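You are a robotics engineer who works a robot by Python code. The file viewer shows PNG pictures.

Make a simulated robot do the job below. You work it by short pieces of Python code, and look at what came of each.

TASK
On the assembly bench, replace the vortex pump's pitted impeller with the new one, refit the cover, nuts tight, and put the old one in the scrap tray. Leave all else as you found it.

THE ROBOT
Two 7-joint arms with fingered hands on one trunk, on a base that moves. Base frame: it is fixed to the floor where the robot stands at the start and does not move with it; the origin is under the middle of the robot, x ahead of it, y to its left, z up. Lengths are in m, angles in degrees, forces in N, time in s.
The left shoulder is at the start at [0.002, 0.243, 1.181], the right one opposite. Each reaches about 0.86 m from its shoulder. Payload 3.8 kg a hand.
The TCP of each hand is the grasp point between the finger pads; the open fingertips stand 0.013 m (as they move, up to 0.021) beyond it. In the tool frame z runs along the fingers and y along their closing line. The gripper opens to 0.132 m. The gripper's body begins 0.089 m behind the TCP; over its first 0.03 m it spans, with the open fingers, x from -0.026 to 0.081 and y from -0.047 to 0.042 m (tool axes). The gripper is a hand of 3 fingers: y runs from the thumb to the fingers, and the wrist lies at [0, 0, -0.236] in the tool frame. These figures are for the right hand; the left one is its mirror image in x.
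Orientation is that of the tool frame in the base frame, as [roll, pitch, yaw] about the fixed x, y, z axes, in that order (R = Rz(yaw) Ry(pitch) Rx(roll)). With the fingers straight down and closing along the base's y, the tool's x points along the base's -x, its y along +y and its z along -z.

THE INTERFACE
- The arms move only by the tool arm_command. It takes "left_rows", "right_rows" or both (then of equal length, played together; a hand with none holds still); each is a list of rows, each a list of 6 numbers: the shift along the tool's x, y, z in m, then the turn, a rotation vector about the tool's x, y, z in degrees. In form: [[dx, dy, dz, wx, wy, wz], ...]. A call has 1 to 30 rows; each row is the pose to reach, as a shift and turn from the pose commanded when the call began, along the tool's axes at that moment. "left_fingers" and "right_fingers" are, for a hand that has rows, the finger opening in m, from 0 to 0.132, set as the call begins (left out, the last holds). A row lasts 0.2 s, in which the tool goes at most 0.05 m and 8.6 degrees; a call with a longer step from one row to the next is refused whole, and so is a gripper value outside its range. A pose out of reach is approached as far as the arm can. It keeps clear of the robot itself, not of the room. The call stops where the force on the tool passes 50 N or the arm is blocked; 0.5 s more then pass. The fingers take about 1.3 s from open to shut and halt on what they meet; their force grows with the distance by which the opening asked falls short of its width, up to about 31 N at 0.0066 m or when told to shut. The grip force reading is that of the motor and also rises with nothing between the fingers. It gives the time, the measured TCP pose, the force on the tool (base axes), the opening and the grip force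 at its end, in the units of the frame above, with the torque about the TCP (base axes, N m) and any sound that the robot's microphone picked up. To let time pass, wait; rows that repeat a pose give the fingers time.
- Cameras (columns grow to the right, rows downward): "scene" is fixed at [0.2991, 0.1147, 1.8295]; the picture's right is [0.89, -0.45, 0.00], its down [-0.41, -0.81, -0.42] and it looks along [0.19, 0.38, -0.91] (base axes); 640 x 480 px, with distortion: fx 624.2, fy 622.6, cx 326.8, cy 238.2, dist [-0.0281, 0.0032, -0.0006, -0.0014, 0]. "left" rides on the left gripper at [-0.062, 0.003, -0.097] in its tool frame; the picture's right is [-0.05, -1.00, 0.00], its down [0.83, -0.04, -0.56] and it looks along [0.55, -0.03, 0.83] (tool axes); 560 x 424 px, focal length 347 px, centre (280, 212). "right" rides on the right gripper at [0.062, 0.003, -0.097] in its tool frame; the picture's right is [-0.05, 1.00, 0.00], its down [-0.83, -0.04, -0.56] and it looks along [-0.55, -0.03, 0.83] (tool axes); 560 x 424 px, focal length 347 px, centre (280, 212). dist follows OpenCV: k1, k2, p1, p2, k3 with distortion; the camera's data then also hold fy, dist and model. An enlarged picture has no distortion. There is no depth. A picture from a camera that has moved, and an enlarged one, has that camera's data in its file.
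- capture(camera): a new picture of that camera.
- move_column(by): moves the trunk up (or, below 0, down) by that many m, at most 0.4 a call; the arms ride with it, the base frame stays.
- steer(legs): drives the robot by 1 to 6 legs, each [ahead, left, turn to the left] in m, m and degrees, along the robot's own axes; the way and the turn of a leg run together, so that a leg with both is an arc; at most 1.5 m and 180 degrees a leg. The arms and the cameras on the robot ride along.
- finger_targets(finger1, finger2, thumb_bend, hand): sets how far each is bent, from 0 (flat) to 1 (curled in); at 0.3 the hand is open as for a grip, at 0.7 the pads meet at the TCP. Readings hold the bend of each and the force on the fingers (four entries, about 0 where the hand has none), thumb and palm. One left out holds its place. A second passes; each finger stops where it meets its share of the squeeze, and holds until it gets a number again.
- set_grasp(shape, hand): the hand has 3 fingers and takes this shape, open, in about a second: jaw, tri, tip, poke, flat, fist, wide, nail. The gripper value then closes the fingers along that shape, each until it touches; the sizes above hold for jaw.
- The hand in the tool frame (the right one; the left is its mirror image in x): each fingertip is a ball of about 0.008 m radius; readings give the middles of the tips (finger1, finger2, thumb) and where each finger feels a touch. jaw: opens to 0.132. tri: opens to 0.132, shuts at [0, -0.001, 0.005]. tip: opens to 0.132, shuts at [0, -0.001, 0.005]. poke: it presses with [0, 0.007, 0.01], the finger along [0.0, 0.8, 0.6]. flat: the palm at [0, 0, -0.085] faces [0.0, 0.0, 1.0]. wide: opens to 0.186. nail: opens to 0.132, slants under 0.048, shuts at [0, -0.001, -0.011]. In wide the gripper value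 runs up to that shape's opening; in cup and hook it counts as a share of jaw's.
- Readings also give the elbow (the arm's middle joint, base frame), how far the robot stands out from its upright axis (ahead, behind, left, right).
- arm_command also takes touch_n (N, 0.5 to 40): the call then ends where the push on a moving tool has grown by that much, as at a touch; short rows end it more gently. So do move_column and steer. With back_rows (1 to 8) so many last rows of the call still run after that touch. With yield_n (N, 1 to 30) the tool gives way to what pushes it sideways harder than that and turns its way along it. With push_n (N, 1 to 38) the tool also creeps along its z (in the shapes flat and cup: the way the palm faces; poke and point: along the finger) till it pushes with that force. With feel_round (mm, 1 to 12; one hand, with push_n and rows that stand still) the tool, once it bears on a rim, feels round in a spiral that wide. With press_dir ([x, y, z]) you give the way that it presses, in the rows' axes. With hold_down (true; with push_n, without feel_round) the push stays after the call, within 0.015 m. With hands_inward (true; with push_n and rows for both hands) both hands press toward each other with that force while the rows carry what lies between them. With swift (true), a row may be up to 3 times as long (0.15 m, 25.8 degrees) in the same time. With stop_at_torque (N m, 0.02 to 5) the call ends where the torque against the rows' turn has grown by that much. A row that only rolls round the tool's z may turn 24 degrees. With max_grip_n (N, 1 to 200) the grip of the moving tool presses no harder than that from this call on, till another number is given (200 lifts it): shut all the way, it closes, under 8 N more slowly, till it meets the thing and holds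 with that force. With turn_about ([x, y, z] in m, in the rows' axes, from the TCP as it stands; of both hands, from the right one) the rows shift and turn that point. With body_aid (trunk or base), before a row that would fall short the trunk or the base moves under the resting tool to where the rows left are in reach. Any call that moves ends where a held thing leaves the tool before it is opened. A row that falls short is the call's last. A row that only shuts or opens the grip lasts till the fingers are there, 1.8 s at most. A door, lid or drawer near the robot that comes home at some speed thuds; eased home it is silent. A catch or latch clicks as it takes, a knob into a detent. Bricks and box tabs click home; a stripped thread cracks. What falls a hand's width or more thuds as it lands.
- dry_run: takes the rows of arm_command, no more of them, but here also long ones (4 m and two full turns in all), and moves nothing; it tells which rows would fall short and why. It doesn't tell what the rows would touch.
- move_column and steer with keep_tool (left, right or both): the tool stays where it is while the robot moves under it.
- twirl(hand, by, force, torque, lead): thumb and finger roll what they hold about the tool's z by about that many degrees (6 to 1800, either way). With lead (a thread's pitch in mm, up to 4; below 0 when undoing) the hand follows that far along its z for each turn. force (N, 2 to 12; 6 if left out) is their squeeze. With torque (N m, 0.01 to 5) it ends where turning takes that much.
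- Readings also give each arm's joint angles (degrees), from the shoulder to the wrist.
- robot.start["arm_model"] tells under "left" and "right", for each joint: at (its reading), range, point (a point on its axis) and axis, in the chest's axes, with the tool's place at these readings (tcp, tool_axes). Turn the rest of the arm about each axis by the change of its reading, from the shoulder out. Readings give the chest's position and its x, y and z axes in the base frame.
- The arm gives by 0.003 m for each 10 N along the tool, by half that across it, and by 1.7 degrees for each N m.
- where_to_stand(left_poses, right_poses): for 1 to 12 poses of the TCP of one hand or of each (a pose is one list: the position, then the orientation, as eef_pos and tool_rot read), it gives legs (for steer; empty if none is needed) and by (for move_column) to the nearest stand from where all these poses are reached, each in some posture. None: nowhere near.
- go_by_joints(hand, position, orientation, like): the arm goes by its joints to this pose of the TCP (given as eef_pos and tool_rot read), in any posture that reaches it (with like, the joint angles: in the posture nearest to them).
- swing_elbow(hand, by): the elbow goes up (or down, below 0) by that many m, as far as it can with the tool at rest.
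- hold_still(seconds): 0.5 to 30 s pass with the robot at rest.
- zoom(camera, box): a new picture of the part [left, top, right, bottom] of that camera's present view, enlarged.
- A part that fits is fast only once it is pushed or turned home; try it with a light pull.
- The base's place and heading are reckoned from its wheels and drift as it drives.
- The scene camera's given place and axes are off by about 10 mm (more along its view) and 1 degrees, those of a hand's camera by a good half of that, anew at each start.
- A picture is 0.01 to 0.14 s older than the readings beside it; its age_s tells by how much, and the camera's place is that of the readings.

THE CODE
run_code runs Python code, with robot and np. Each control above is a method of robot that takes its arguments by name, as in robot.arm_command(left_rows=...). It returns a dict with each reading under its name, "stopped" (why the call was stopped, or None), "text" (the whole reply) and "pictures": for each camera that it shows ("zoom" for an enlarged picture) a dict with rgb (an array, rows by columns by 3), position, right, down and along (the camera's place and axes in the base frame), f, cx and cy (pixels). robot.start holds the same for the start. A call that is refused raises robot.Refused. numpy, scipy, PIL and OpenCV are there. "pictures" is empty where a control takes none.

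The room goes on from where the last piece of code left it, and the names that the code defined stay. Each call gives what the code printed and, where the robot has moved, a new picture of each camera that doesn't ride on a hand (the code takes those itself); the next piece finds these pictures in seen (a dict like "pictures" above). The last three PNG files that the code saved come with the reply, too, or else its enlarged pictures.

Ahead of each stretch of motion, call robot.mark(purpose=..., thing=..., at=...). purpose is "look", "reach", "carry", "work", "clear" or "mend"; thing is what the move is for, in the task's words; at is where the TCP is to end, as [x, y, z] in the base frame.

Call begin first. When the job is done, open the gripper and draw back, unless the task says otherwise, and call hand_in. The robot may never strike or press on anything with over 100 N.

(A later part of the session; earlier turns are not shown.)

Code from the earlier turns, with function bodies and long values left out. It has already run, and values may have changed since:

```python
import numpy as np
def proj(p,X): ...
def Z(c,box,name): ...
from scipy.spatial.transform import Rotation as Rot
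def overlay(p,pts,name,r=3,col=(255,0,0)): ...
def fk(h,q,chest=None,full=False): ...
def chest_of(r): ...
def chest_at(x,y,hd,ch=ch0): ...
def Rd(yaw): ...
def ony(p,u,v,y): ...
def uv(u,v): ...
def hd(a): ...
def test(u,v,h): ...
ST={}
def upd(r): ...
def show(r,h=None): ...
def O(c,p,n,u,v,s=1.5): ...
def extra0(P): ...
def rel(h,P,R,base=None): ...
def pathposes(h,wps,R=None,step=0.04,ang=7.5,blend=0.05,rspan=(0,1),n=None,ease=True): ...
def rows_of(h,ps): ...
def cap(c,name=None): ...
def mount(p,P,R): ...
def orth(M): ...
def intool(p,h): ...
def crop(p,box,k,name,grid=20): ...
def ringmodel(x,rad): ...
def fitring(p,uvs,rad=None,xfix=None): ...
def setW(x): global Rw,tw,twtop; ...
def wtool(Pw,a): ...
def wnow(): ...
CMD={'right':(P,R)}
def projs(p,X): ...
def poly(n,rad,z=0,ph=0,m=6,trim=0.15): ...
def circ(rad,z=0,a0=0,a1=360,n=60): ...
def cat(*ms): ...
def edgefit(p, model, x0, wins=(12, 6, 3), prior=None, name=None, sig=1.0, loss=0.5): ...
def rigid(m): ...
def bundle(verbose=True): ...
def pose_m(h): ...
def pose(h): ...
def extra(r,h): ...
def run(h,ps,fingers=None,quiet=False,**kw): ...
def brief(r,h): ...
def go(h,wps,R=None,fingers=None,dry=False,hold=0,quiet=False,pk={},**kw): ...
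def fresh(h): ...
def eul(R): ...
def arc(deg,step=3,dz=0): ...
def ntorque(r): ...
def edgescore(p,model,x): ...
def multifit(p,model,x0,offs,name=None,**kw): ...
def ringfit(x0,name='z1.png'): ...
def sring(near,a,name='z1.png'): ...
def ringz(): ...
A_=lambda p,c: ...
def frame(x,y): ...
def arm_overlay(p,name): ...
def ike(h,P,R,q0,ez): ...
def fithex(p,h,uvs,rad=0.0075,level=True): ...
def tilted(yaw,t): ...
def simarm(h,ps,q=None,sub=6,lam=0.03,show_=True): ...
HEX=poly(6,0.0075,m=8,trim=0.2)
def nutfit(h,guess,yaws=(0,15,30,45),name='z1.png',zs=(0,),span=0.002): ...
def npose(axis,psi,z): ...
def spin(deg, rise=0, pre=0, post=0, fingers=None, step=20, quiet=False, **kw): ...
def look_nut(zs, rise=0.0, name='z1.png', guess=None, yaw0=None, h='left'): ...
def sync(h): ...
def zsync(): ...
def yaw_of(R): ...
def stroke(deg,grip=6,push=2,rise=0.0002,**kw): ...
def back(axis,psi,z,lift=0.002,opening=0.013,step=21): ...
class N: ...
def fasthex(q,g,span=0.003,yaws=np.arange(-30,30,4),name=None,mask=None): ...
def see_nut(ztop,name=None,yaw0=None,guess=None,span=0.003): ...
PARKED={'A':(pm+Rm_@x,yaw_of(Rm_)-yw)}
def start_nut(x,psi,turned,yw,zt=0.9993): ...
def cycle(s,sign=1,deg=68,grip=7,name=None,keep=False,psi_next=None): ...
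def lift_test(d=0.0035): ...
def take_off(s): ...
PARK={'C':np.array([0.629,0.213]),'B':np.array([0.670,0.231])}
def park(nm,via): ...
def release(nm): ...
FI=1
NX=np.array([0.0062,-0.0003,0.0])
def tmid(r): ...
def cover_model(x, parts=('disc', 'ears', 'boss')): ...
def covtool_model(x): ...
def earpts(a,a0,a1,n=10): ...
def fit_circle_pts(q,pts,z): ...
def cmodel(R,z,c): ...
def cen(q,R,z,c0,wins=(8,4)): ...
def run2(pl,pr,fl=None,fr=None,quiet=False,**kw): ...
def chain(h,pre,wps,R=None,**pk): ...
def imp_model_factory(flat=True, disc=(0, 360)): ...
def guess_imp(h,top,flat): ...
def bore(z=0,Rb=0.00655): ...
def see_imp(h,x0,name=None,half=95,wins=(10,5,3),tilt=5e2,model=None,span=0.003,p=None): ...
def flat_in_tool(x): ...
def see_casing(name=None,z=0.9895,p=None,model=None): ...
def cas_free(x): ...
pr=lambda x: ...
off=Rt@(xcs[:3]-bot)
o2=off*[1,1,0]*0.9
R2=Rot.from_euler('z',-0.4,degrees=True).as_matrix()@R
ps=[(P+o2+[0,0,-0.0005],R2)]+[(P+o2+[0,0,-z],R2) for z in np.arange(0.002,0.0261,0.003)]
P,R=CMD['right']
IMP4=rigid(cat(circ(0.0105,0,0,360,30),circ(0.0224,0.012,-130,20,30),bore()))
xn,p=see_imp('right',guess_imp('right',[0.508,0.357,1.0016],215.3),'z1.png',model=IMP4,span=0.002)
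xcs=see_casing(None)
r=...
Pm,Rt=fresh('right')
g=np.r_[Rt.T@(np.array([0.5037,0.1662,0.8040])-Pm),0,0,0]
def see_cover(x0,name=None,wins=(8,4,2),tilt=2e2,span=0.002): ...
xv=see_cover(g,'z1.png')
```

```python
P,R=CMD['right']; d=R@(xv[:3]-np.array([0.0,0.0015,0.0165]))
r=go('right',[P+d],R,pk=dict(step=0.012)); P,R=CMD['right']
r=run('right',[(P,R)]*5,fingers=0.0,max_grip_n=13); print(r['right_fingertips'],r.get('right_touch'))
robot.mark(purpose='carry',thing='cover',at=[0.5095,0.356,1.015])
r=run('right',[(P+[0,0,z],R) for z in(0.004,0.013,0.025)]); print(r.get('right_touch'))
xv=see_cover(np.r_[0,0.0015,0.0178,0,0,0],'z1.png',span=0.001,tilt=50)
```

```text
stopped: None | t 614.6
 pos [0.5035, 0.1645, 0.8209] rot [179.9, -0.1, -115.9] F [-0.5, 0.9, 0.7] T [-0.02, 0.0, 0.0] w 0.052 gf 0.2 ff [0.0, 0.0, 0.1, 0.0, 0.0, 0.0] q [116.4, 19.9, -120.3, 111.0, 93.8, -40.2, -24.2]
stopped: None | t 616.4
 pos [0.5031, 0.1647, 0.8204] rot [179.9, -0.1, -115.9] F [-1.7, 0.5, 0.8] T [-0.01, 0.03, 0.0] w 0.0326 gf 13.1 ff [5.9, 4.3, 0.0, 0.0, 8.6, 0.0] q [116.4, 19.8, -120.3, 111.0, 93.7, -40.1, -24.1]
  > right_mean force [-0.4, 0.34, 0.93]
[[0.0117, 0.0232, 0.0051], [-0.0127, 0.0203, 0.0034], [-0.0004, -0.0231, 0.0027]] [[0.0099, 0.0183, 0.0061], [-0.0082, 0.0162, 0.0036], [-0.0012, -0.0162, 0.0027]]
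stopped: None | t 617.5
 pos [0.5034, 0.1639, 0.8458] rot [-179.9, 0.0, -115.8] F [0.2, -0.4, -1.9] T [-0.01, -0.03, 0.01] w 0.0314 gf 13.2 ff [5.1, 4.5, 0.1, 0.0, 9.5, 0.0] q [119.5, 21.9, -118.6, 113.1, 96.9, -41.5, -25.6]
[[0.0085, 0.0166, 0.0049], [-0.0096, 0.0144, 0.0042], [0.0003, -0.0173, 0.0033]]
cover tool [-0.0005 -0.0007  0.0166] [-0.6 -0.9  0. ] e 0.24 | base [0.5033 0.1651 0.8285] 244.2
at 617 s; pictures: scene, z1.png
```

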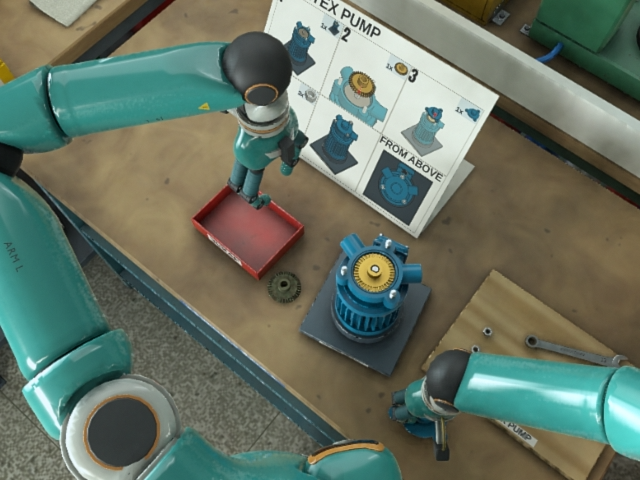

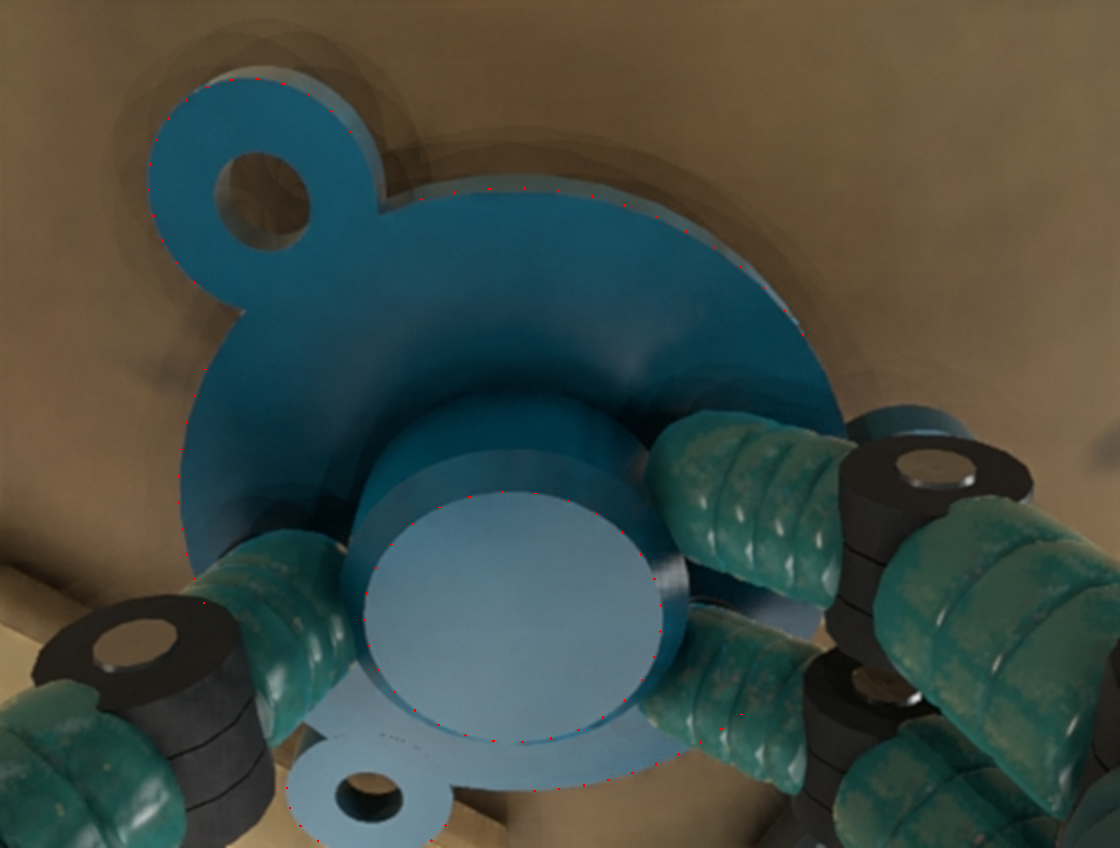

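```python
P,R=CMD['right']; Rg=Rd(245.6); T0=np.array([0.5081,0.3575,1.0215])-Rg@xv[:3]
r=go('right',[[0.504,0.172,1.0],[0.505,0.20,1.064],T0+[0,-0.004,0.026],T0],Rg,pk=dict(step=0.034,blend=0.05)); print(r.get('right_touch'))
xv=see_cover(xv,'z1.png',span=0.0005,tilt=50)
CAS2=rigid(cat(circ(0.0398,0,-10,50,20),earpts(-30,-60,80,20),earpts(90,-110,-60,8),circ(0.034,0,-35,40,20)))
xcs=see_casing('z2.png',model=CAS2); Pm,Rt=fresh('right'); off=Rt@(xcs[:3]-xv[:3]); print('off',off)
lc=Z('left',[225,270,375,384],'z3.png')
```

```text
stopped: None | t 620.7
 pos [0.5072, 0.356, 1.036] rot [-179.9, 0.0, -114.3] F [0.5, -0.4, -2.6] T [-0.01, -0.01, 0.0] w 0.0296 gf 12.7 ff [5.5, 5.0, 0.0, 0.0, 10.2, 0.1] q [129.2, 6.9, -97.7, 64.7, 127.7, -75.3, -56.9]
[[0.0093, 0.0167, 0.0048], [-0.0086, 0.0156, 0.0049], [0.0004, -0.0166, 0.0042]]
cover tool [-0.0008 -0.0005  0.017 ] [ 0.9 -1.2 -0.1] e 0.25 | base [0.5069 0.3577 1.0178] 245.8
casing tool [-0.0011 -0.0016  0.0451] yaw@tool 0.1 e 0.03 | base [0.508  0.3576 0.9897] 245.6
off [ 0.0011 -0.0001 -0.0281]
at 621 s; pictures: scene, z1.png, z2.png, z3.png
```

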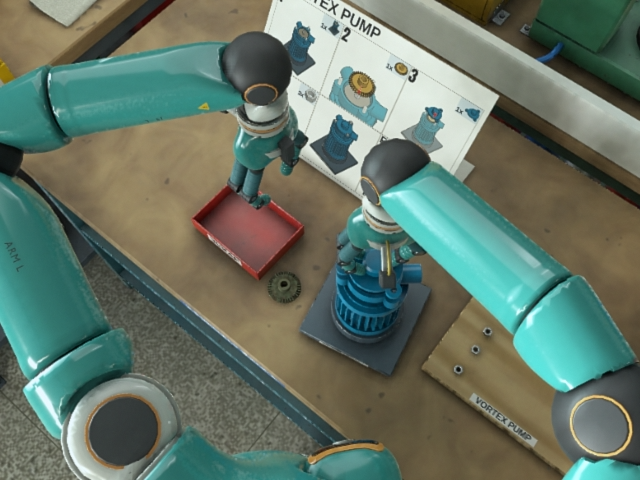

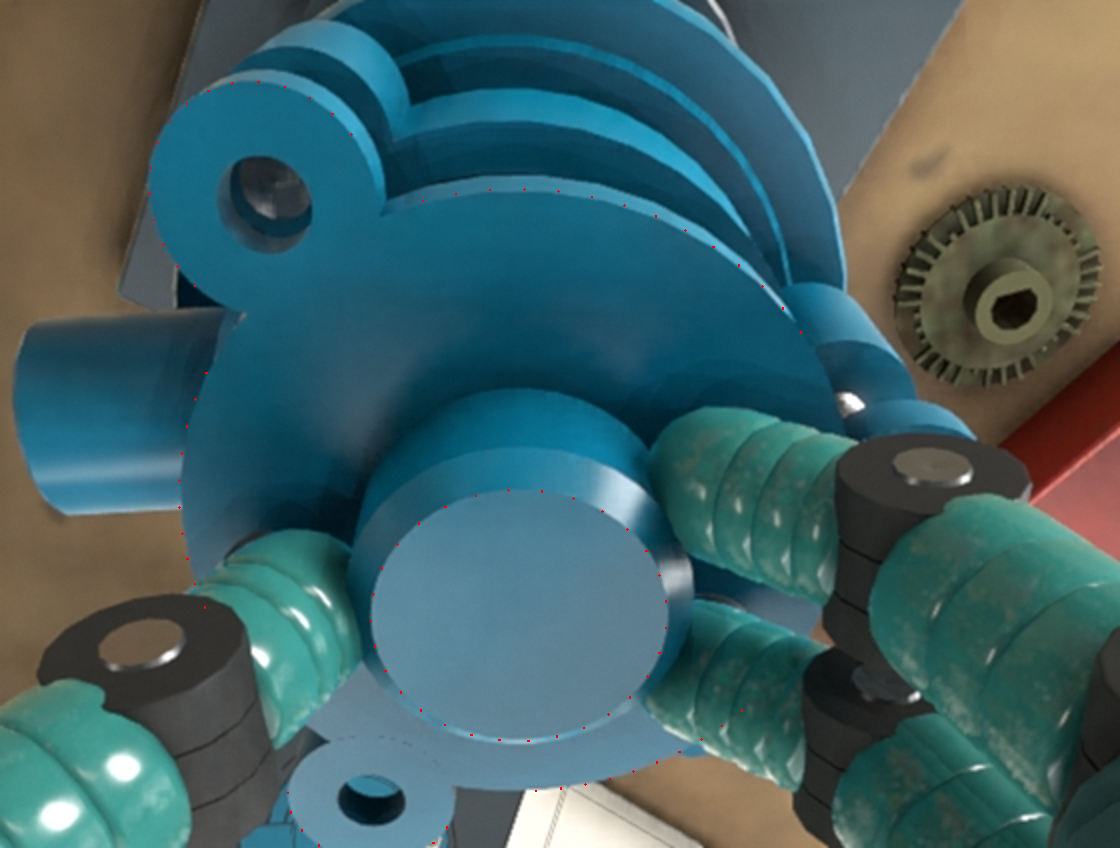

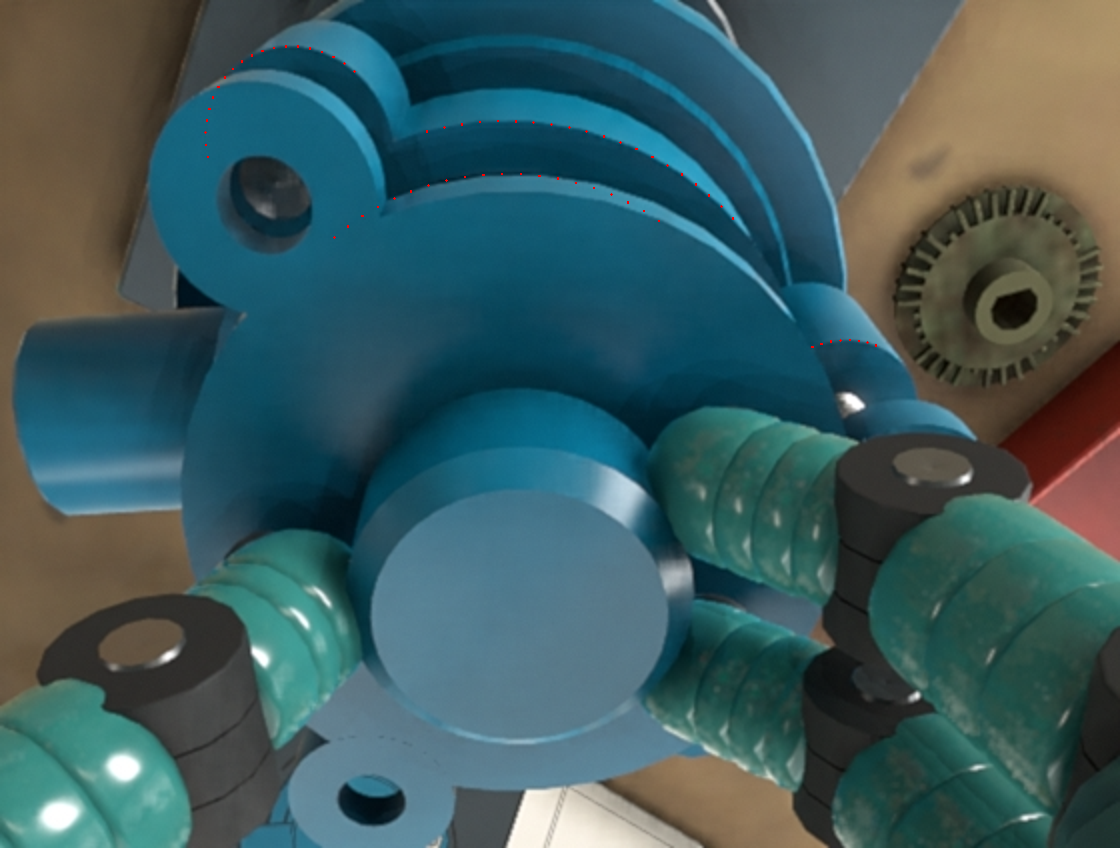

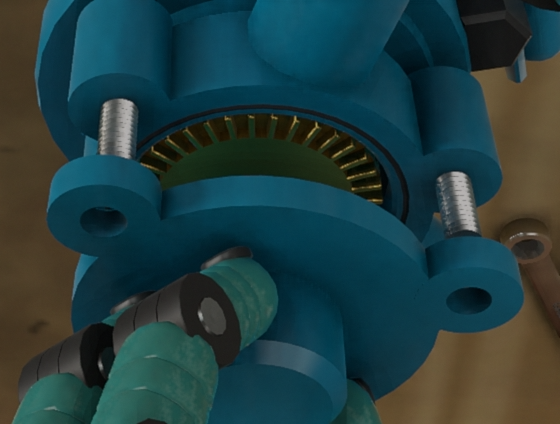

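```python
P,R=CMD['right']; o2=off*[1,1,0]*0.9; R2=Rot.from_euler('z',-0.15,degrees=True).as_matrix()@R
robot.mark(purpose='work',thing='cover',at=list(map(float,P+o2+[0,0,-0.021])))
ps=[(P+o2+[0,0,-0.0003],R2)]+[(P+o2+[0,0,-z],R2) for z in np.arange(0.0015,0.0261,0.003)]
r=run('right',ps,touch_n=7); print(r['right_fingertips'],r.get('right_touch'))
xv=see_cover(xv,'z1.png',span=0.0005,tilt=50)
lc=Z('left',[225,270,375,384],'z3.png')
```

```text
stopped: None | t 623.0
 pos [0.5083, 0.3563, 1.013] rot [179.9, 0.2, -114.4] F [1.8, 0.3, 1.6] T [0.01, 0.06, 0.0] w 0.0296 gf 12.8 ff [6.6, 5.4, 0.0, 0.0, 11.0, 0.0] q [127.1, 6.4, -98.4, 65.6, 125.8, -73.2, -56.1]
[[0.0116, 0.0222, 0.0051], [-0.0128, 0.0209, 0.0047], [0.0005, -0.0228, 0.0031]] [[0.0099, 0.0177, 0.0069], [-0.008, 0.0156, 0.0054], [0.0, -0.0177, 0.0033]]
cover tool [-0.0007 -0.0005  0.0168] [ 0.2 -0.2  0. ] e 0.21 | base [0.5088 0.3577 0.9964] 245.7
at 623 s; pictures: scene, z1.png, z3.png
```

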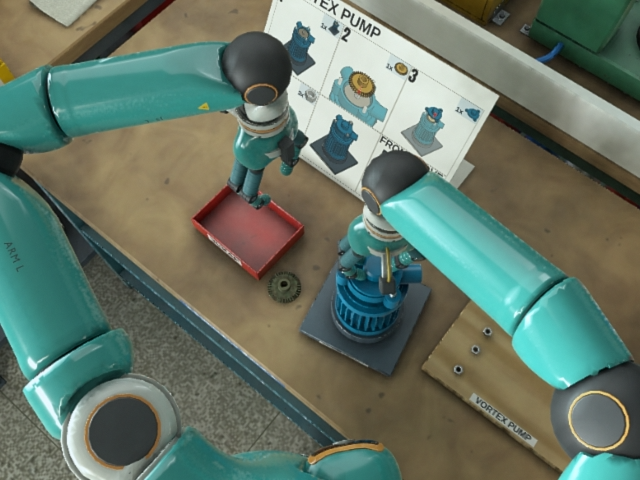

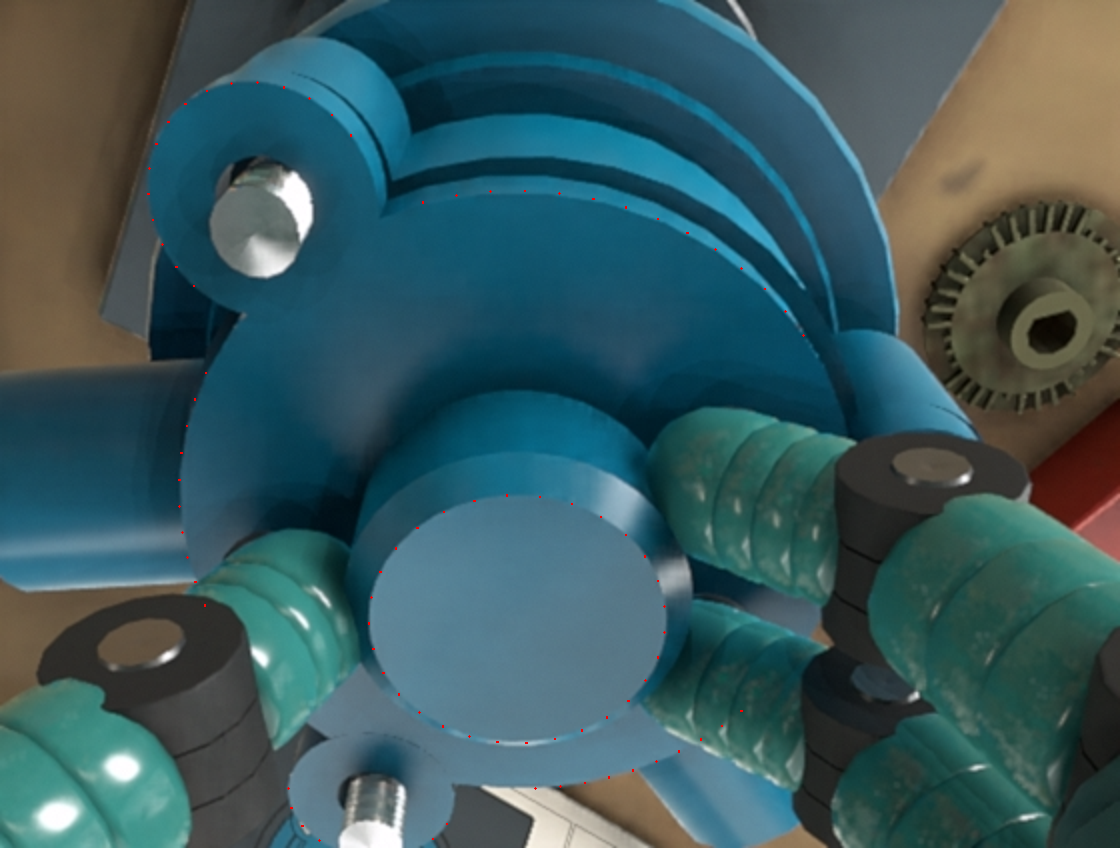

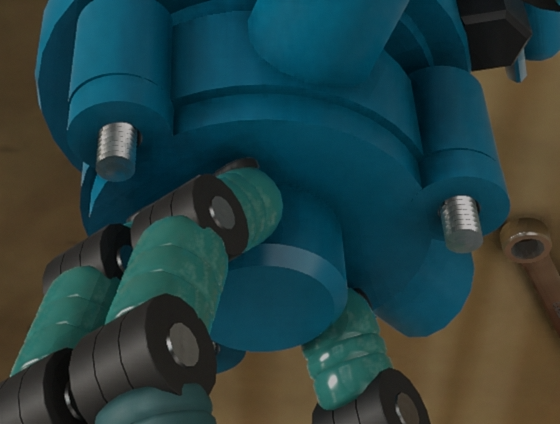

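```python
P,R=CMD['right']
r=run('right',[(P+[-0.0005,0,-z],R) for z in(0.001,0.002,0.003,0.003)],touch_n=12); 
xv=see_cover(xv,'z1.png',span=0.0005,tilt=50)
lc=Z('left',[225,270,375,384],'z3.png')
```

```text
stopped: None | t 624.0
 pos [0.5074, 0.3551, 1.0124] rot [179.8, 0.0, -114.4] F [-1.1, -2.0, 4.5] T [0.03, 0.1, 0.01] w 0.0264 gf 12.9 ff [6.7, 5.9, 0.0, 0.1, 10.9, 0.0] q [126.9, 6.2, -98.3, 65.5, 125.8, -73.3, -56.1]
cover tool [-0.0008 -0.0006  0.0155] [-0.1 -0.1 -0.4] e 0.19 | base [0.5061 0.357  0.9961] 246.2
at 624 s; pictures: scene, z1.png, z3.png
```

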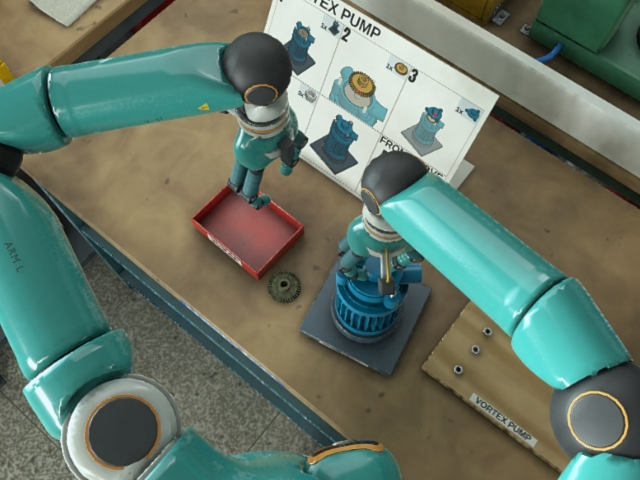

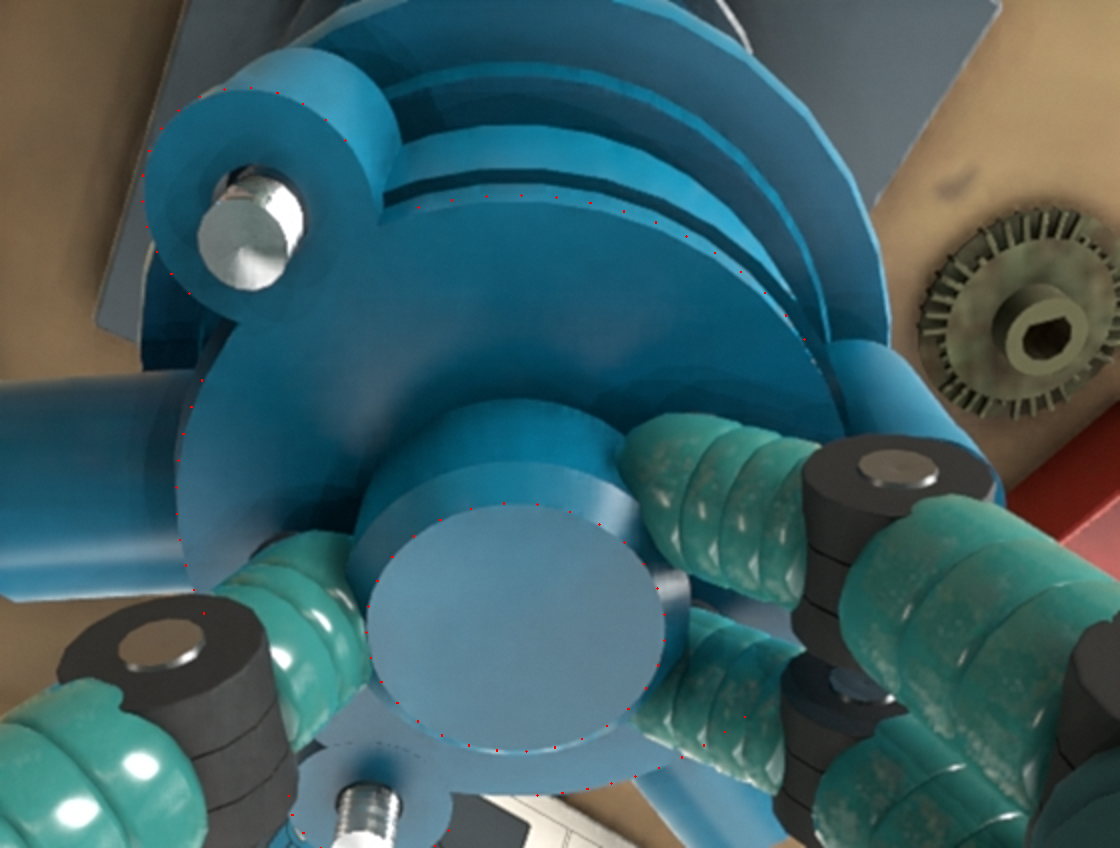

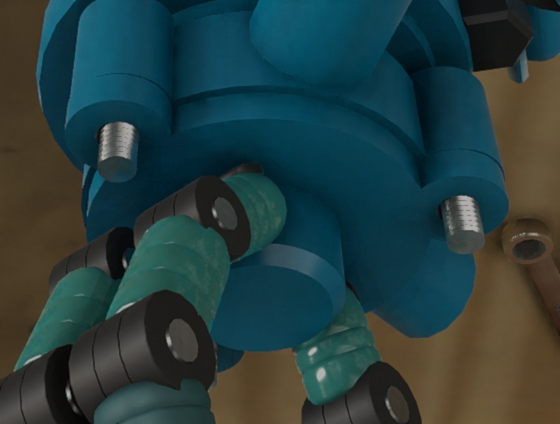

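```python
P,R=CMD['right']
Rr=Rd(305)@Rot.from_euler('y',-22,degrees=True).as_matrix(); print(Rr[:,2])
psR=chain('right',[(P+[0,0,0.002],R)]*2+[(P+[0,0,0.008],R),(P+[0,0,0.025],R)],[P+[0,0,0.06],[0.735,0.065,1.04]],Rr,step=0.04,blend=0.04,rspan=(0.1,1))
print(len(psR),robot.dry_run(right_rows=rows_of('right',psR))['text']); o=simarm('right',psR)
print(PARK,PARKED)
```

```text
[-0.2149  0.3069 -0.9272]
16 every row is in reach
right fingertips at the last pose, as now bent (base frame): [[0.725, 0.045, 1.031], [0.713, 0.064, 1.04], [0.751, 0.077, 1.036]]
[127.   6. -98.  65. 126. -74. -56.] elbow [0.53  0.066 1.318] err 0.0
[127.   6. -98.  65. 126. -74. -56.] elbow [0.53  0.066 1.318] err 0.0
[128.   6. -98.  65. 126. -74. -56.] elbow [0.53  0.065 1.321] err 0.0
[129.   7. -97.  64. 127. -76. -57.] elbow [0.528 0.063 1.329] err 0.0
[130.   7. -96.  63. 128. -78. -57.] elbow [0.525 0.061 1.336] err 0.0
[130.  14. -96.  70. 127. -77. -60.] elbow [0.545 0.033 1.352] err 0.0
[128.  22. -96.  80. 124. -73. -65.] elbow [ 0.574 -0.006  1.357] err 0.0
[126.  30. -95.  87. 122. -70. -72.] elbow [ 0.598 -0.045  1.356] err 0.0
[123.  38. -95.  93. 120. -68. -80.] elbow [ 0.617 -0.085  1.351] err 0.0
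[120.  45. -94.  97. 118. -67. -90.] elbow [ 0.63  -0.125  1.341] err 0.0
[ 116.   51.  -93.   99.  118.  -67. -100.] elbow [ 0.639 -0.163  1.329] err 0.0
[ 113.   57.  -92.   99.  119.  -68. -113.] elbow [ 0.643 -0.199  1.316] err 0.0
[ 109.   62.  -90.   98.  120.  -69. -126.] elbow [ 0.644 -0.229  1.303] err 0.0
[ 105.   66.  -88.   96.  122.  -71. -139.] elbow [ 0.642 -0.254  1.291] err 0.0
[ 103.   68.  -87.   93.  124.  -73. -148.] elbow [ 0.641 -0.266  1.284] err 0.0
[ 102.   69.  -87.   92.  125.  -74. -152.] elbow [ 0.64  -0.27   1.281] err 0.0
{'C': array([0.629, 0.213]), 'B': array([0.666, 0.231])} {'A': (array([0.5876, 0.195 , 0.8145]), np.float64(-172.11847948191678)), 'C': (array([0.63  , 0.2119, 0.8149]), np.float64(-171.24297790356806)), 'B': (array([0.6646, 0.2287, 0.8156]), np.float64(-154.51066007236616))}
at 624 s; pictures: scene
```

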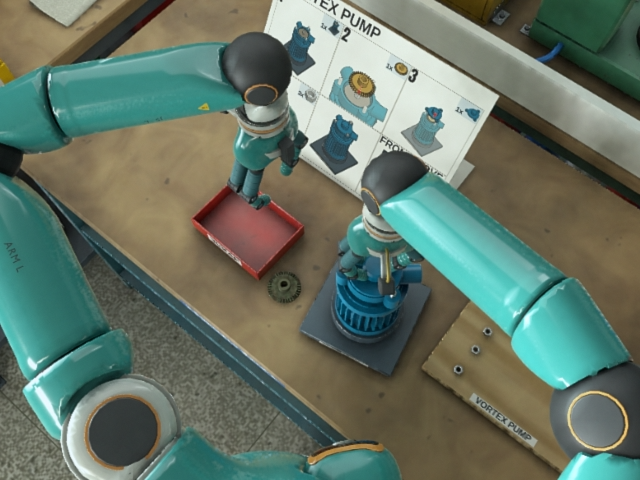

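```python
psR=chain('right',[(P+[0,0,0.002],R)]*2+[(P+[0,0,0.008],R),(P+[0,0,0.025],R)],[P+[0,0,0.06],[0.74,0.075,1.05]],Rr,step=0.04,blend=0.04,rspan=(0.1,1))
robot.mark(purpose='clear',thing='cover',at=[0.74,0.075,1.05])
r=run('right',psR,fingers=0.046); print(r['right_elbow'])
rr=cap('right','r1.png'); u,v=proj(A_(rr,'r'),[0.507,0.357,1.0]); print(u,v)
Z('right',[u-66,v-50,u+66,v+50],'z1.png'); cov_s1=Z('scene',[320,220,440,310],'z2.png')
```

```text
stopped: None | t 627.7
 pos [0.7412, 0.0739, 1.0485] rot [179.9, 22.1, -55.0] F [-0.1, -0.4, -0.5] T [0.02, 0.02, 0.0] w 0.0448 gf 0.2 ff [0.0, 0.0, 0.1, 0.0, 0.0, 0.1] q [102.7, 66.4, -87.0, 88.5, 125.4, -74.7, -152.7]
[0.6461, -0.2571, 1.2835]
315.92974849409904 337.86241247581995
at 628 s; pictures: scene, r1.png, z1.png, z2.png
```

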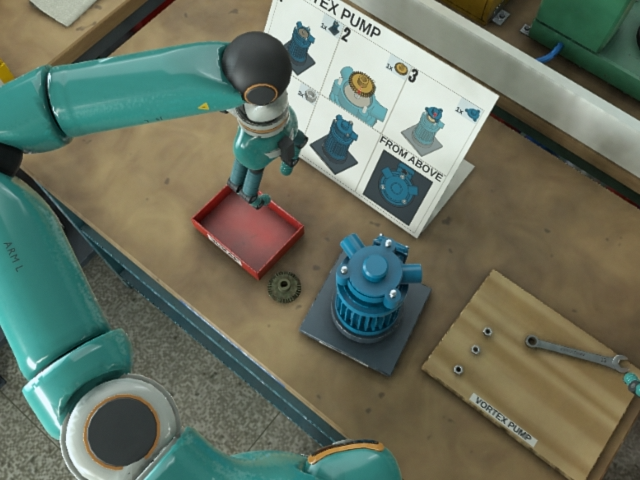

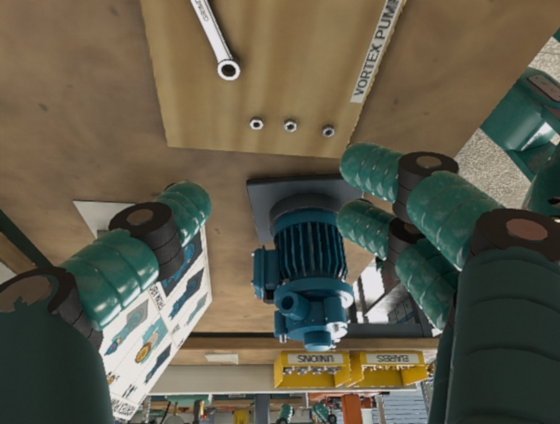

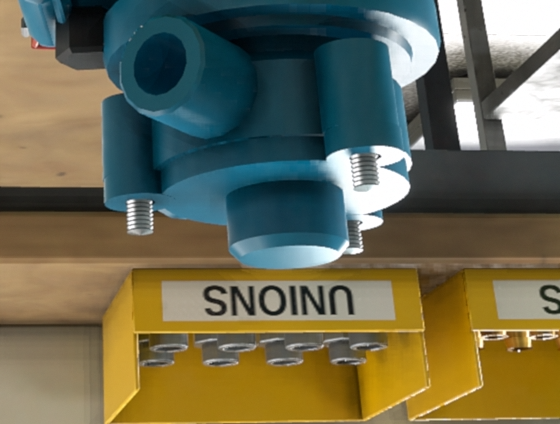

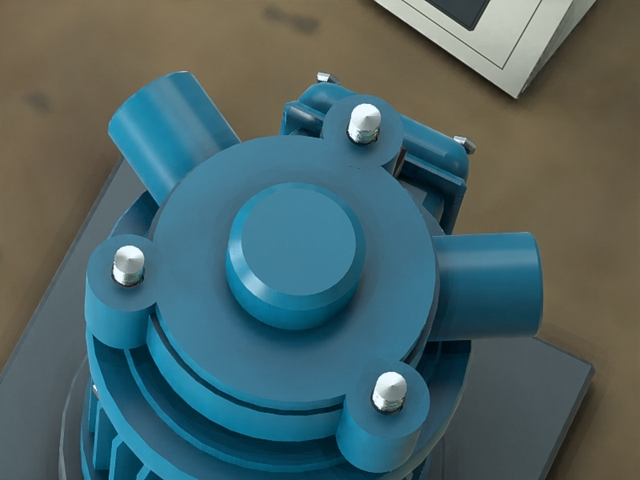

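```python
print(FI,NX)
def over_nut(nm,via,shape=False):
    c,ps_=PARKED[nm]; sync('left'); P,R=CMD['left']; Pn,Rn=npose(c,200,0.835)
    robot.mark(purpose='reach',thing='nut',at=[float(Pn[0]),float(Pn[1]),0.81])
    ps=pathposes('left',via+[Pn+[0,0,0.07],Pn],Rn,step=0.04,blend=0.06,rspan=(0.05,0.85))
    t=robot.dry_run(left_rows=rows_of('left',ps))['text']; print(len(ps),t.split('\n')[0])
    return ps
ps=over_nut('B',[[0.55,0.365,1.085],[0.64,0.255,1.02]]); o=simarm('left',ps)
```

```text
1 [ 0.0062 -0.0003  0.    ]
18 every row is in reach
[ 92.  94. -68. 114. -72.  94.  40.] elbow [0.147 0.573 1.284] err 0.0
[ 93.  88. -68. 114. -72.  95.  40.] elbow [0.176 0.573 1.282] err 0.0
[ 95.  83. -67. 113. -73.  95.  38.] elbow [0.206 0.57  1.28 ] err 0.0
[ 96.  78. -67. 111. -73.  96.  35.] elbow [0.236 0.564 1.278] err 0.0
[ 97.  72. -67. 109. -74.  97.  32.] elbow [0.266 0.555 1.277] err 0.0
[ 98.  66. -68. 107. -75.  97.  28.] elbow [0.295 0.543 1.274] err 0.0
[ 99.  61. -68. 104. -76.  97.  23.] elbow [0.322 0.529 1.27 ] err 0.0
[ 99.  56. -69. 101. -78.  96.  18.] elbow [0.347 0.514 1.263] err 0.0
[ 99.  51. -70.  98. -80.  95.  13.] elbow [0.37  0.497 1.255] err 0.0
[ 99.  45. -71.  94. -81.  94.   7.] elbow [0.391 0.478 1.247] err 0.0
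[ 98.  41. -72.  90. -84.  93.   0.] elbow [0.408 0.461 1.235] err 0.0
[ 97.  37. -73.  87. -86.  91.  -7.] elbow [0.42  0.447 1.22 ] err 0.0
[ 95.  34. -75.  84. -88.  88. -14.] elbow [0.428 0.436 1.204] err 0.0
[ 93.  31. -76.  81. -91.  86. -22.] elbow [0.434 0.427 1.187] err 0.0
[ 91.  29. -78.  79. -93.  83. -25.] elbow [0.437 0.419 1.17 ] err 0.0
[ 88.  27. -79.  76. -95.  81. -26.] elbow [0.438 0.413 1.152] err 0.0
[ 87.  26. -81.  75. -96.  79. -27.] elbow [0.438 0.41  1.14 ] err 0.0
[ 86.  25. -81.  74. -97.  78. -27.] elbow [0.438 0.409 1.136] err 0.0
at 628 s; pictures: scene
```

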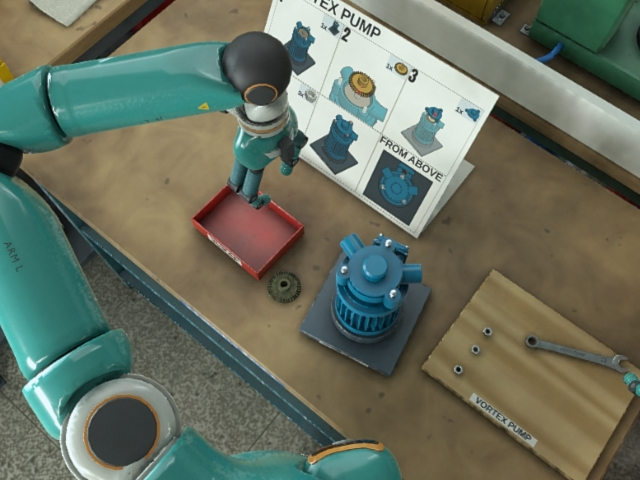

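```python
P,R=CMD['left']; res=ike('left',P,R,ST['left_joint angles'],1.35); print(res)
o=simarm('left',ps+[(ps[-1][0]-[0,0,0.025],ps[-1][1])],q=res[0])
print(robot.start['arm_model']['left']['range'])
```

```text
(array([ 140.,   94., -127.,  114.,  -66.,   81.,   32.]), np.float64(0.0), array([0.131, 0.547, 1.35 ]), 'v=0.446')
[ 140.   92. -127.  115.  -66.   80.   34.] elbow [0.14  0.545 1.355] err 0.0
[ 139.   87. -125.  114.  -64.   77.   33.] elbow [0.167 0.538 1.368] err 0.0
[ 138.   82. -123.  113.  -62.   75.   30.] elbow [0.193 0.53  1.378] err 0.0
[ 136.   76. -120.  112.  -60.   74.   26.] elbow [0.22  0.52  1.385] err 0.0
[ 135.   71. -118.  110.  -59.   73.   22.] elbow [0.247 0.508 1.39 ] err 0.0
[ 133.   66. -116.  107.  -58.   72.   17.] elbow [0.274 0.495 1.392] err 0.0
[ 131.   61. -113.  104.  -57.   71.   13.] elbow [0.3   0.482 1.389] err 0.0
[ 129.   56. -111.  102.  -57.   71.    8.] elbow [0.326 0.468 1.384] err 0.0
[ 127.   51. -110.   98.  -58.   70.    4.] elbow [0.351 0.453 1.374] err 0.0
[ 125.   46. -108.   95.  -59.   69.   -2.] elbow [0.374 0.437 1.363] err 0.0
[ 122.   41. -107.   91.  -60.   68.   -7.] elbow [0.396 0.422 1.347] err 0.0
[ 119.   37. -107.   88.  -62.   67.  -13.] elbow [0.413 0.411 1.328] err 0.0
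[ 116.   34. -107.   85.  -64.   65.  -19.] elbow [0.427 0.403 1.307] err 0.0
[ 113.   31. -107.   82.  -66.   64.  -26.] elbow [0.438 0.396 1.284] err 0.0
[ 110.   28. -108.   79.  -68.   62.  -29.] elbow [0.447 0.389 1.262] err 0.0
[ 107.   26. -109.   77.  -70.   60.  -29.] elbow [0.453 0.383 1.241] err 0.0
[ 105.   24. -110.   76.  -71.   58.  -29.] elbow [0.456 0.38  1.228] err 0.0
[ 104.   24. -110.   75.  -71.   58.  -29.] elbow [0.457 0.379 1.222] err 0.0
[ 101.   22. -111.   73.  -72.   56.  -29.] elbow [0.459 0.375 1.205] err 0.0
[[-66.0, 170.0], [-23.0, 147.0], [-147.0, 147.0], [2.0, 144.0], [-164.0, 164.0], [-115.0, 115.0], [-172.0, 172.0]]
at 628 s; pictures: none, as the robot has not moved
```

```python
r=upd(robot.swing_elbow(hand='left',by=0.035)); print(r['stopped'],r['left_elbow'],r['left_joint angles'],r['left_eef_pos'])
r=upd(robot.set_grasp(shape='nail',hand='left'))
ps=over_nut('B',[[0.55,0.365,1.085],[0.64,0.255,1.02]]); o=simarm('left',ps,show_=False); print(o[-1].round(), fk('left',o[-1],chest_of(ST),True)[2][3])
r=run('left',ps,fingers=0.021); print(r['left_elbow'],r['left_fingertips'])
pm,Rm_=pose_m('left'); x,yw,p=see_nut(pm[2]-0.8150,name='z1.png',span=0.004); print(x,yw)
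cap('right','r1.png')
```

```text
None [0.1354, 0.5595, 1.3171] [115.1, 96.4, -97.2, 114.6, -69.6, 87.4, 35.2] [0.4255, 0.5116, 1.0757]
18 every row is in reach
[ 95.  25. -96.  74. -84.  68. -27.] [0.4484 0.3989 1.1819]
stopped: None | t 634.1
 pos [0.6719, 0.2316, 0.8335] rot [-179.9, 0.1, -159.8] F [-0.5, -0.7, -0.2] T [0.0, 0.02, -0.03] w 0.0208 gf 0.0 ff [0.0, 0.0, 0.0, 0.1, 0.1, 0.0] q [95.6, 25.4, -96.9, 73.8, -83.1, 66.7, -27.0]
[0.4481, 0.3937, 1.1881] [[-0.012, 0.0181, -0.0114], [0.0122, 0.0187, -0.0108], [-0.0002, -0.0199, -0.012]]
[ 0.0079 -0.0011  0.018 ] -5.19007123704796
at 634 s; pictures: scene, z1.png, r1.png
```

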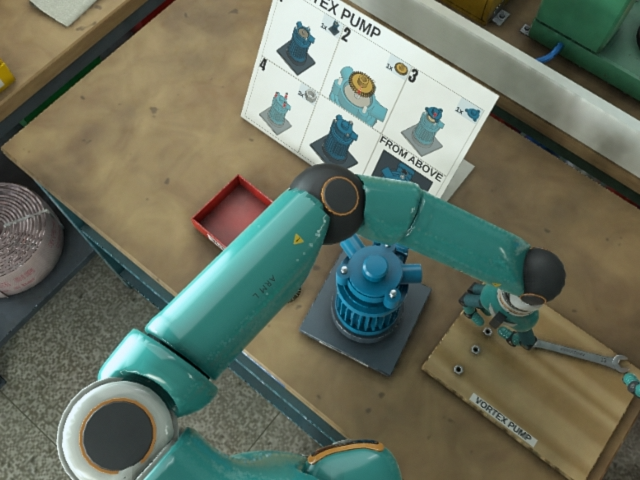

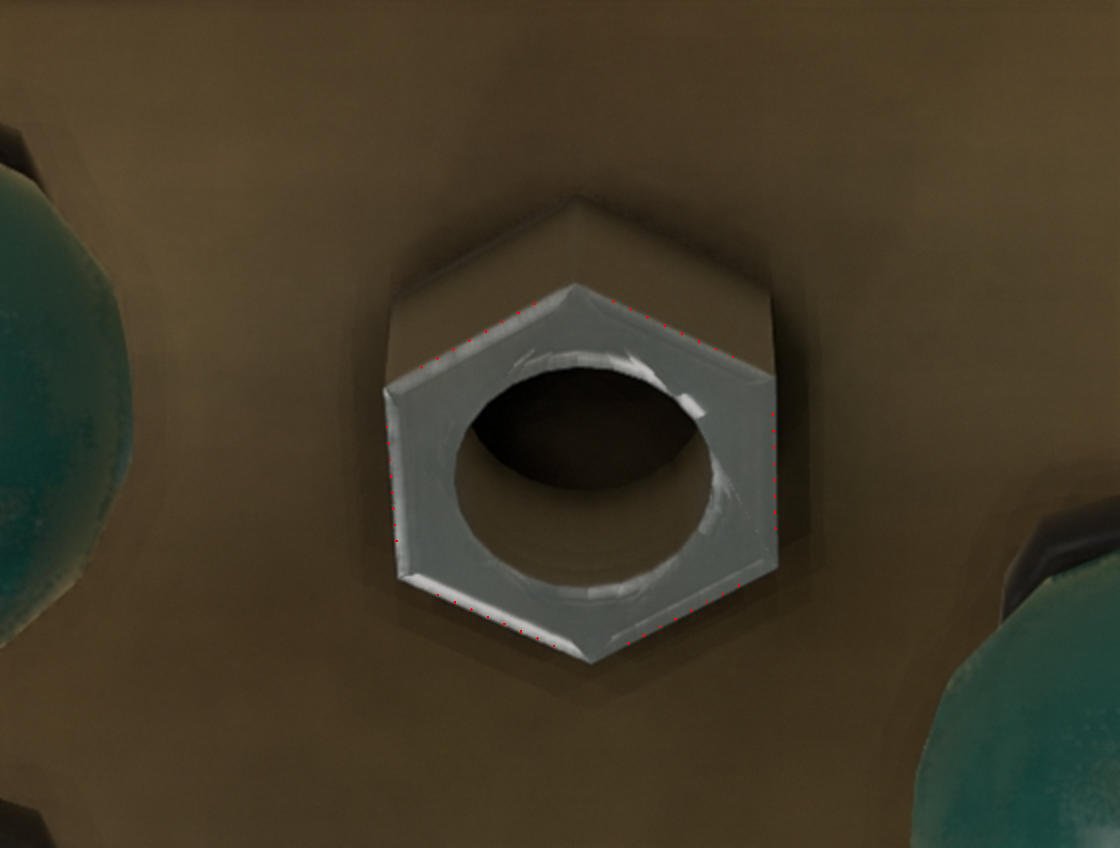

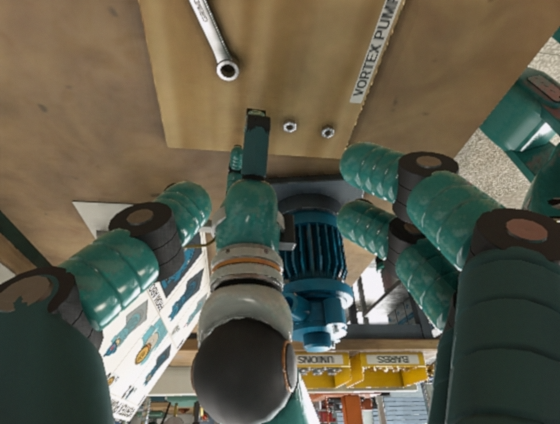

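```python
def down_on(x):
    P,R=CMD['left']; e=x-NX; e[2]=0; d=R@e; dz=pose_m('left')[0][2]-0.805
    r=go('left',[P+d+[0,0,-0.008],P+d+[0,0,-dz]],R,fingers=0.019,pk=dict(step=0.004,blend=0.004,ease=False),touch_n=2.6); print(r['left_fingertips'],r.get('left_touch'))
    x,yw,p=see_nut(r['left_eef_pos'][2]-0.8150,name='z1.png'); print(x,yw); return x,yw
x,yw=down_on(x)
```

```text
stopped: stopped in row 8 (left hand): the force on the tool changed by as much as was asked; the commanded pose now lies on the row's line, as far along as the tool got | t 636.4
 pos [0.6686, 0.2306, 0.8095] rot [-179.9, 0.1, -159.7] F [0.0, -0.1, 1.1] T [-0.01, 0.01, 0.02] w 0.02 gf 0.1 ff [0.2, 0.4, 0.1, 0.0, 0.2, 0.1] q [93.4, 24.0, -97.9, 72.5, -84.7, 64.9, -26.8]
[[-0.0125, 0.0165, -0.011], [0.0116, 0.017, -0.0109], [-0.0001, -0.019, -0.0122]] [None, [0.0119, 0.0168, -0.0025], None]
[ 0.0053 -0.0013 -0.0068] -5.179340143802328
at 636 s; pictures: scene, z1.png
```

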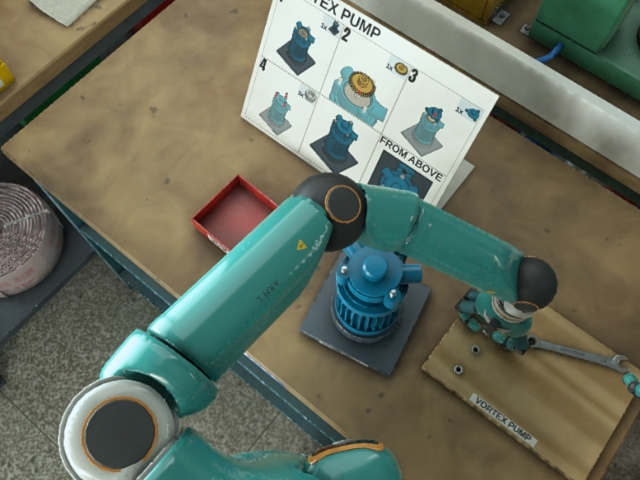

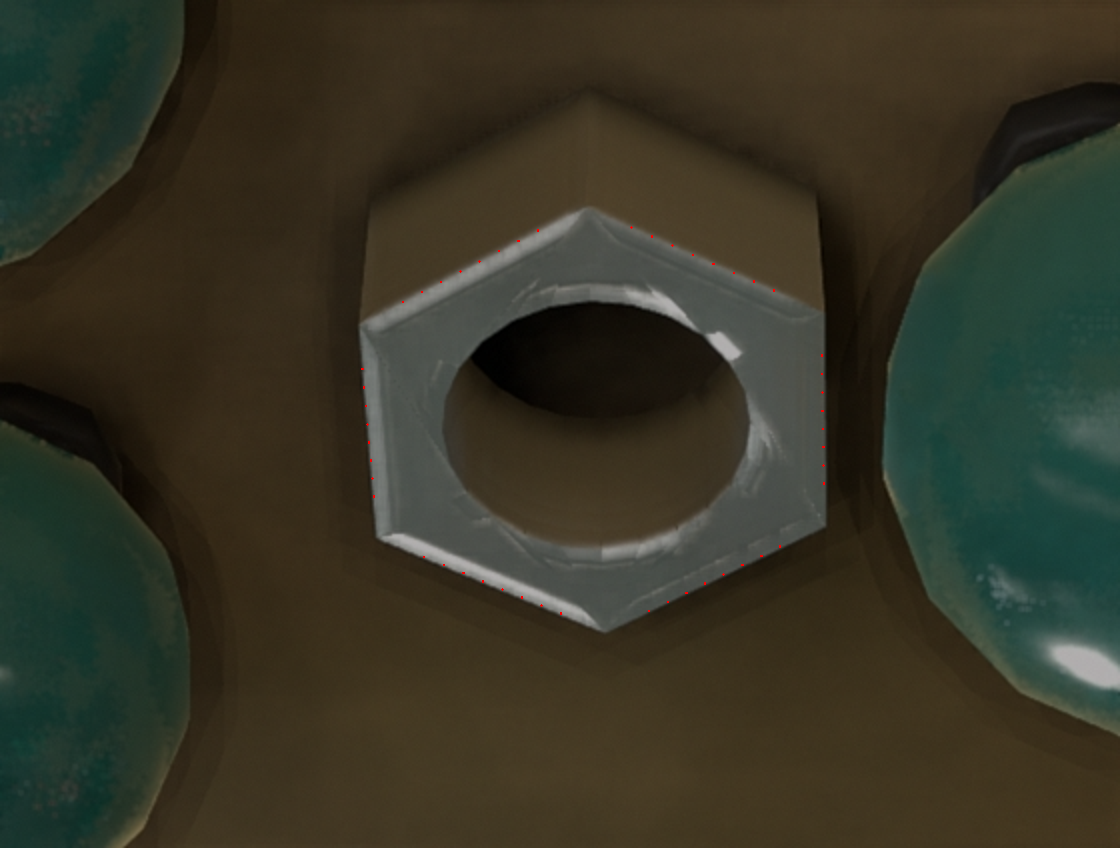

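```python
for zt in(-0.0055,-0.007,-0.009,-0.011):
    x,yw,p=see_nut(zt); print(zt,x,yw)
q=intool(p,'left')
def hexm(x):
    R=Rot.from_euler('z',x[3]).as_matrix(); return x[:3]+HEX[0]@R.T,HEX[1]@R.T
xf,e=edgefit(q,hexm,np.r_[x,np.radians(yw)],wins=(4,2)); print('free',xf,e, np.abs(HEX[0]).max(0))
lz=Z('left',[195,125,365,255],'z1.png')
tips=np.array(ST['left_fingertips']); overlay(intool(lz,'left'),list(tips)+[np.r_[NX[:2],-0.009],np.r_[NX[:2],-0.0055]],'z1.png')
```

```text
-0.0055 [ 0.0052 -0.0013 -0.0068] -5.1788781780479916
-0.007 [ 0.005  -0.0013 -0.0072] -5.047377480192381
-0.009 [ 0.0043 -0.0013 -0.0081] -4.941901398301688
-0.011 [ 0.005  -0.0018 -0.011 ] -10.900494714512707
free [ 0.0054 -0.0018 -0.0104 -0.2241] 0.5138890210174485 [0.0068 0.0065 0.    ]
at 636 s; pictures: z1.png
```

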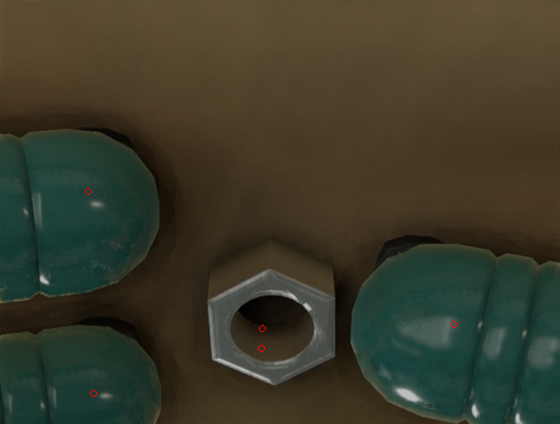

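```python
def grab(x):
    P,R=CMD['left']; e=x-NX; e[2]=0; P2=P+R@e+[0,0,0.0003]
    r=run('left',[(P2,R)]*5,fingers=0.0,max_grip_n=6); print(r['left_fingertips'],r.get('left_touch'))
    robot.mark(purpose='carry',thing='nut',at=TGT)
    r=run('left',[(P2+[0,0,z],R) for z in(0.004,0.012,0.02)]); print(r['left_fingertips'],r.get('left_touch'))
    x,yw,p=see_nut(-0.0075,name='z1.png'); print(x,yw); Z('left',[195,125,365,255],'z2.png'); return x,yw
TGT=[0.5428,0.3825,1.005]
x,yw=grab(np.array([0.0046,-0.0012,0]))
```

```text
stopped: None | t 637.9
 pos [0.6705, 0.2295, 0.8094] rot [-179.9, 0.1, -159.9] F [0.5, -0.1, 1.7] T [-0.02, 0.03, -0.01] w 0.0051 gf 5.9 ff [0.1, 4.0, 0.1, 0.0, 4.0, 0.0] q [93.5, 23.8, -97.8, 72.0, -84.5, 65.1, -27.1]
  > left_mean force [-0.05, -0.01, 0.56]
[[-0.0116, 0.0064, -0.0126], [0.0118, 0.0107, -0.0097], [0.0001, -0.0131, -0.0111]] [None, [0.0077, 0.0058, -0.0051], [0.0043, -0.0076, -0.0061]]
stopped: None | t 638.9
 pos [0.6724, 0.2327, 0.8297] rot [-179.9, 0.1, -159.9] F [-0.7, 0.7, 0.4] T [0.06, 0.03, 0.01] w 0.0041 gf 5.2 ff [0.0, 4.3, 0.1, 0.0, 4.2, 0.0] q [95.2, 25.0, -96.8, 73.4, -83.4, 66.6, -27.0]
[[-0.0116, 0.0064, -0.0126], [0.0118, 0.0107, -0.0097], [0.0001, -0.0131, -0.0111]] [None, [0.0063, 0.0062, -0.0038], [0.0045, -0.0073, -0.0052]]
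[ 0.0047 -0.0015 -0.0075] -10.15870499788052
at 639 s; pictures: scene, z1.png, z2.png
```

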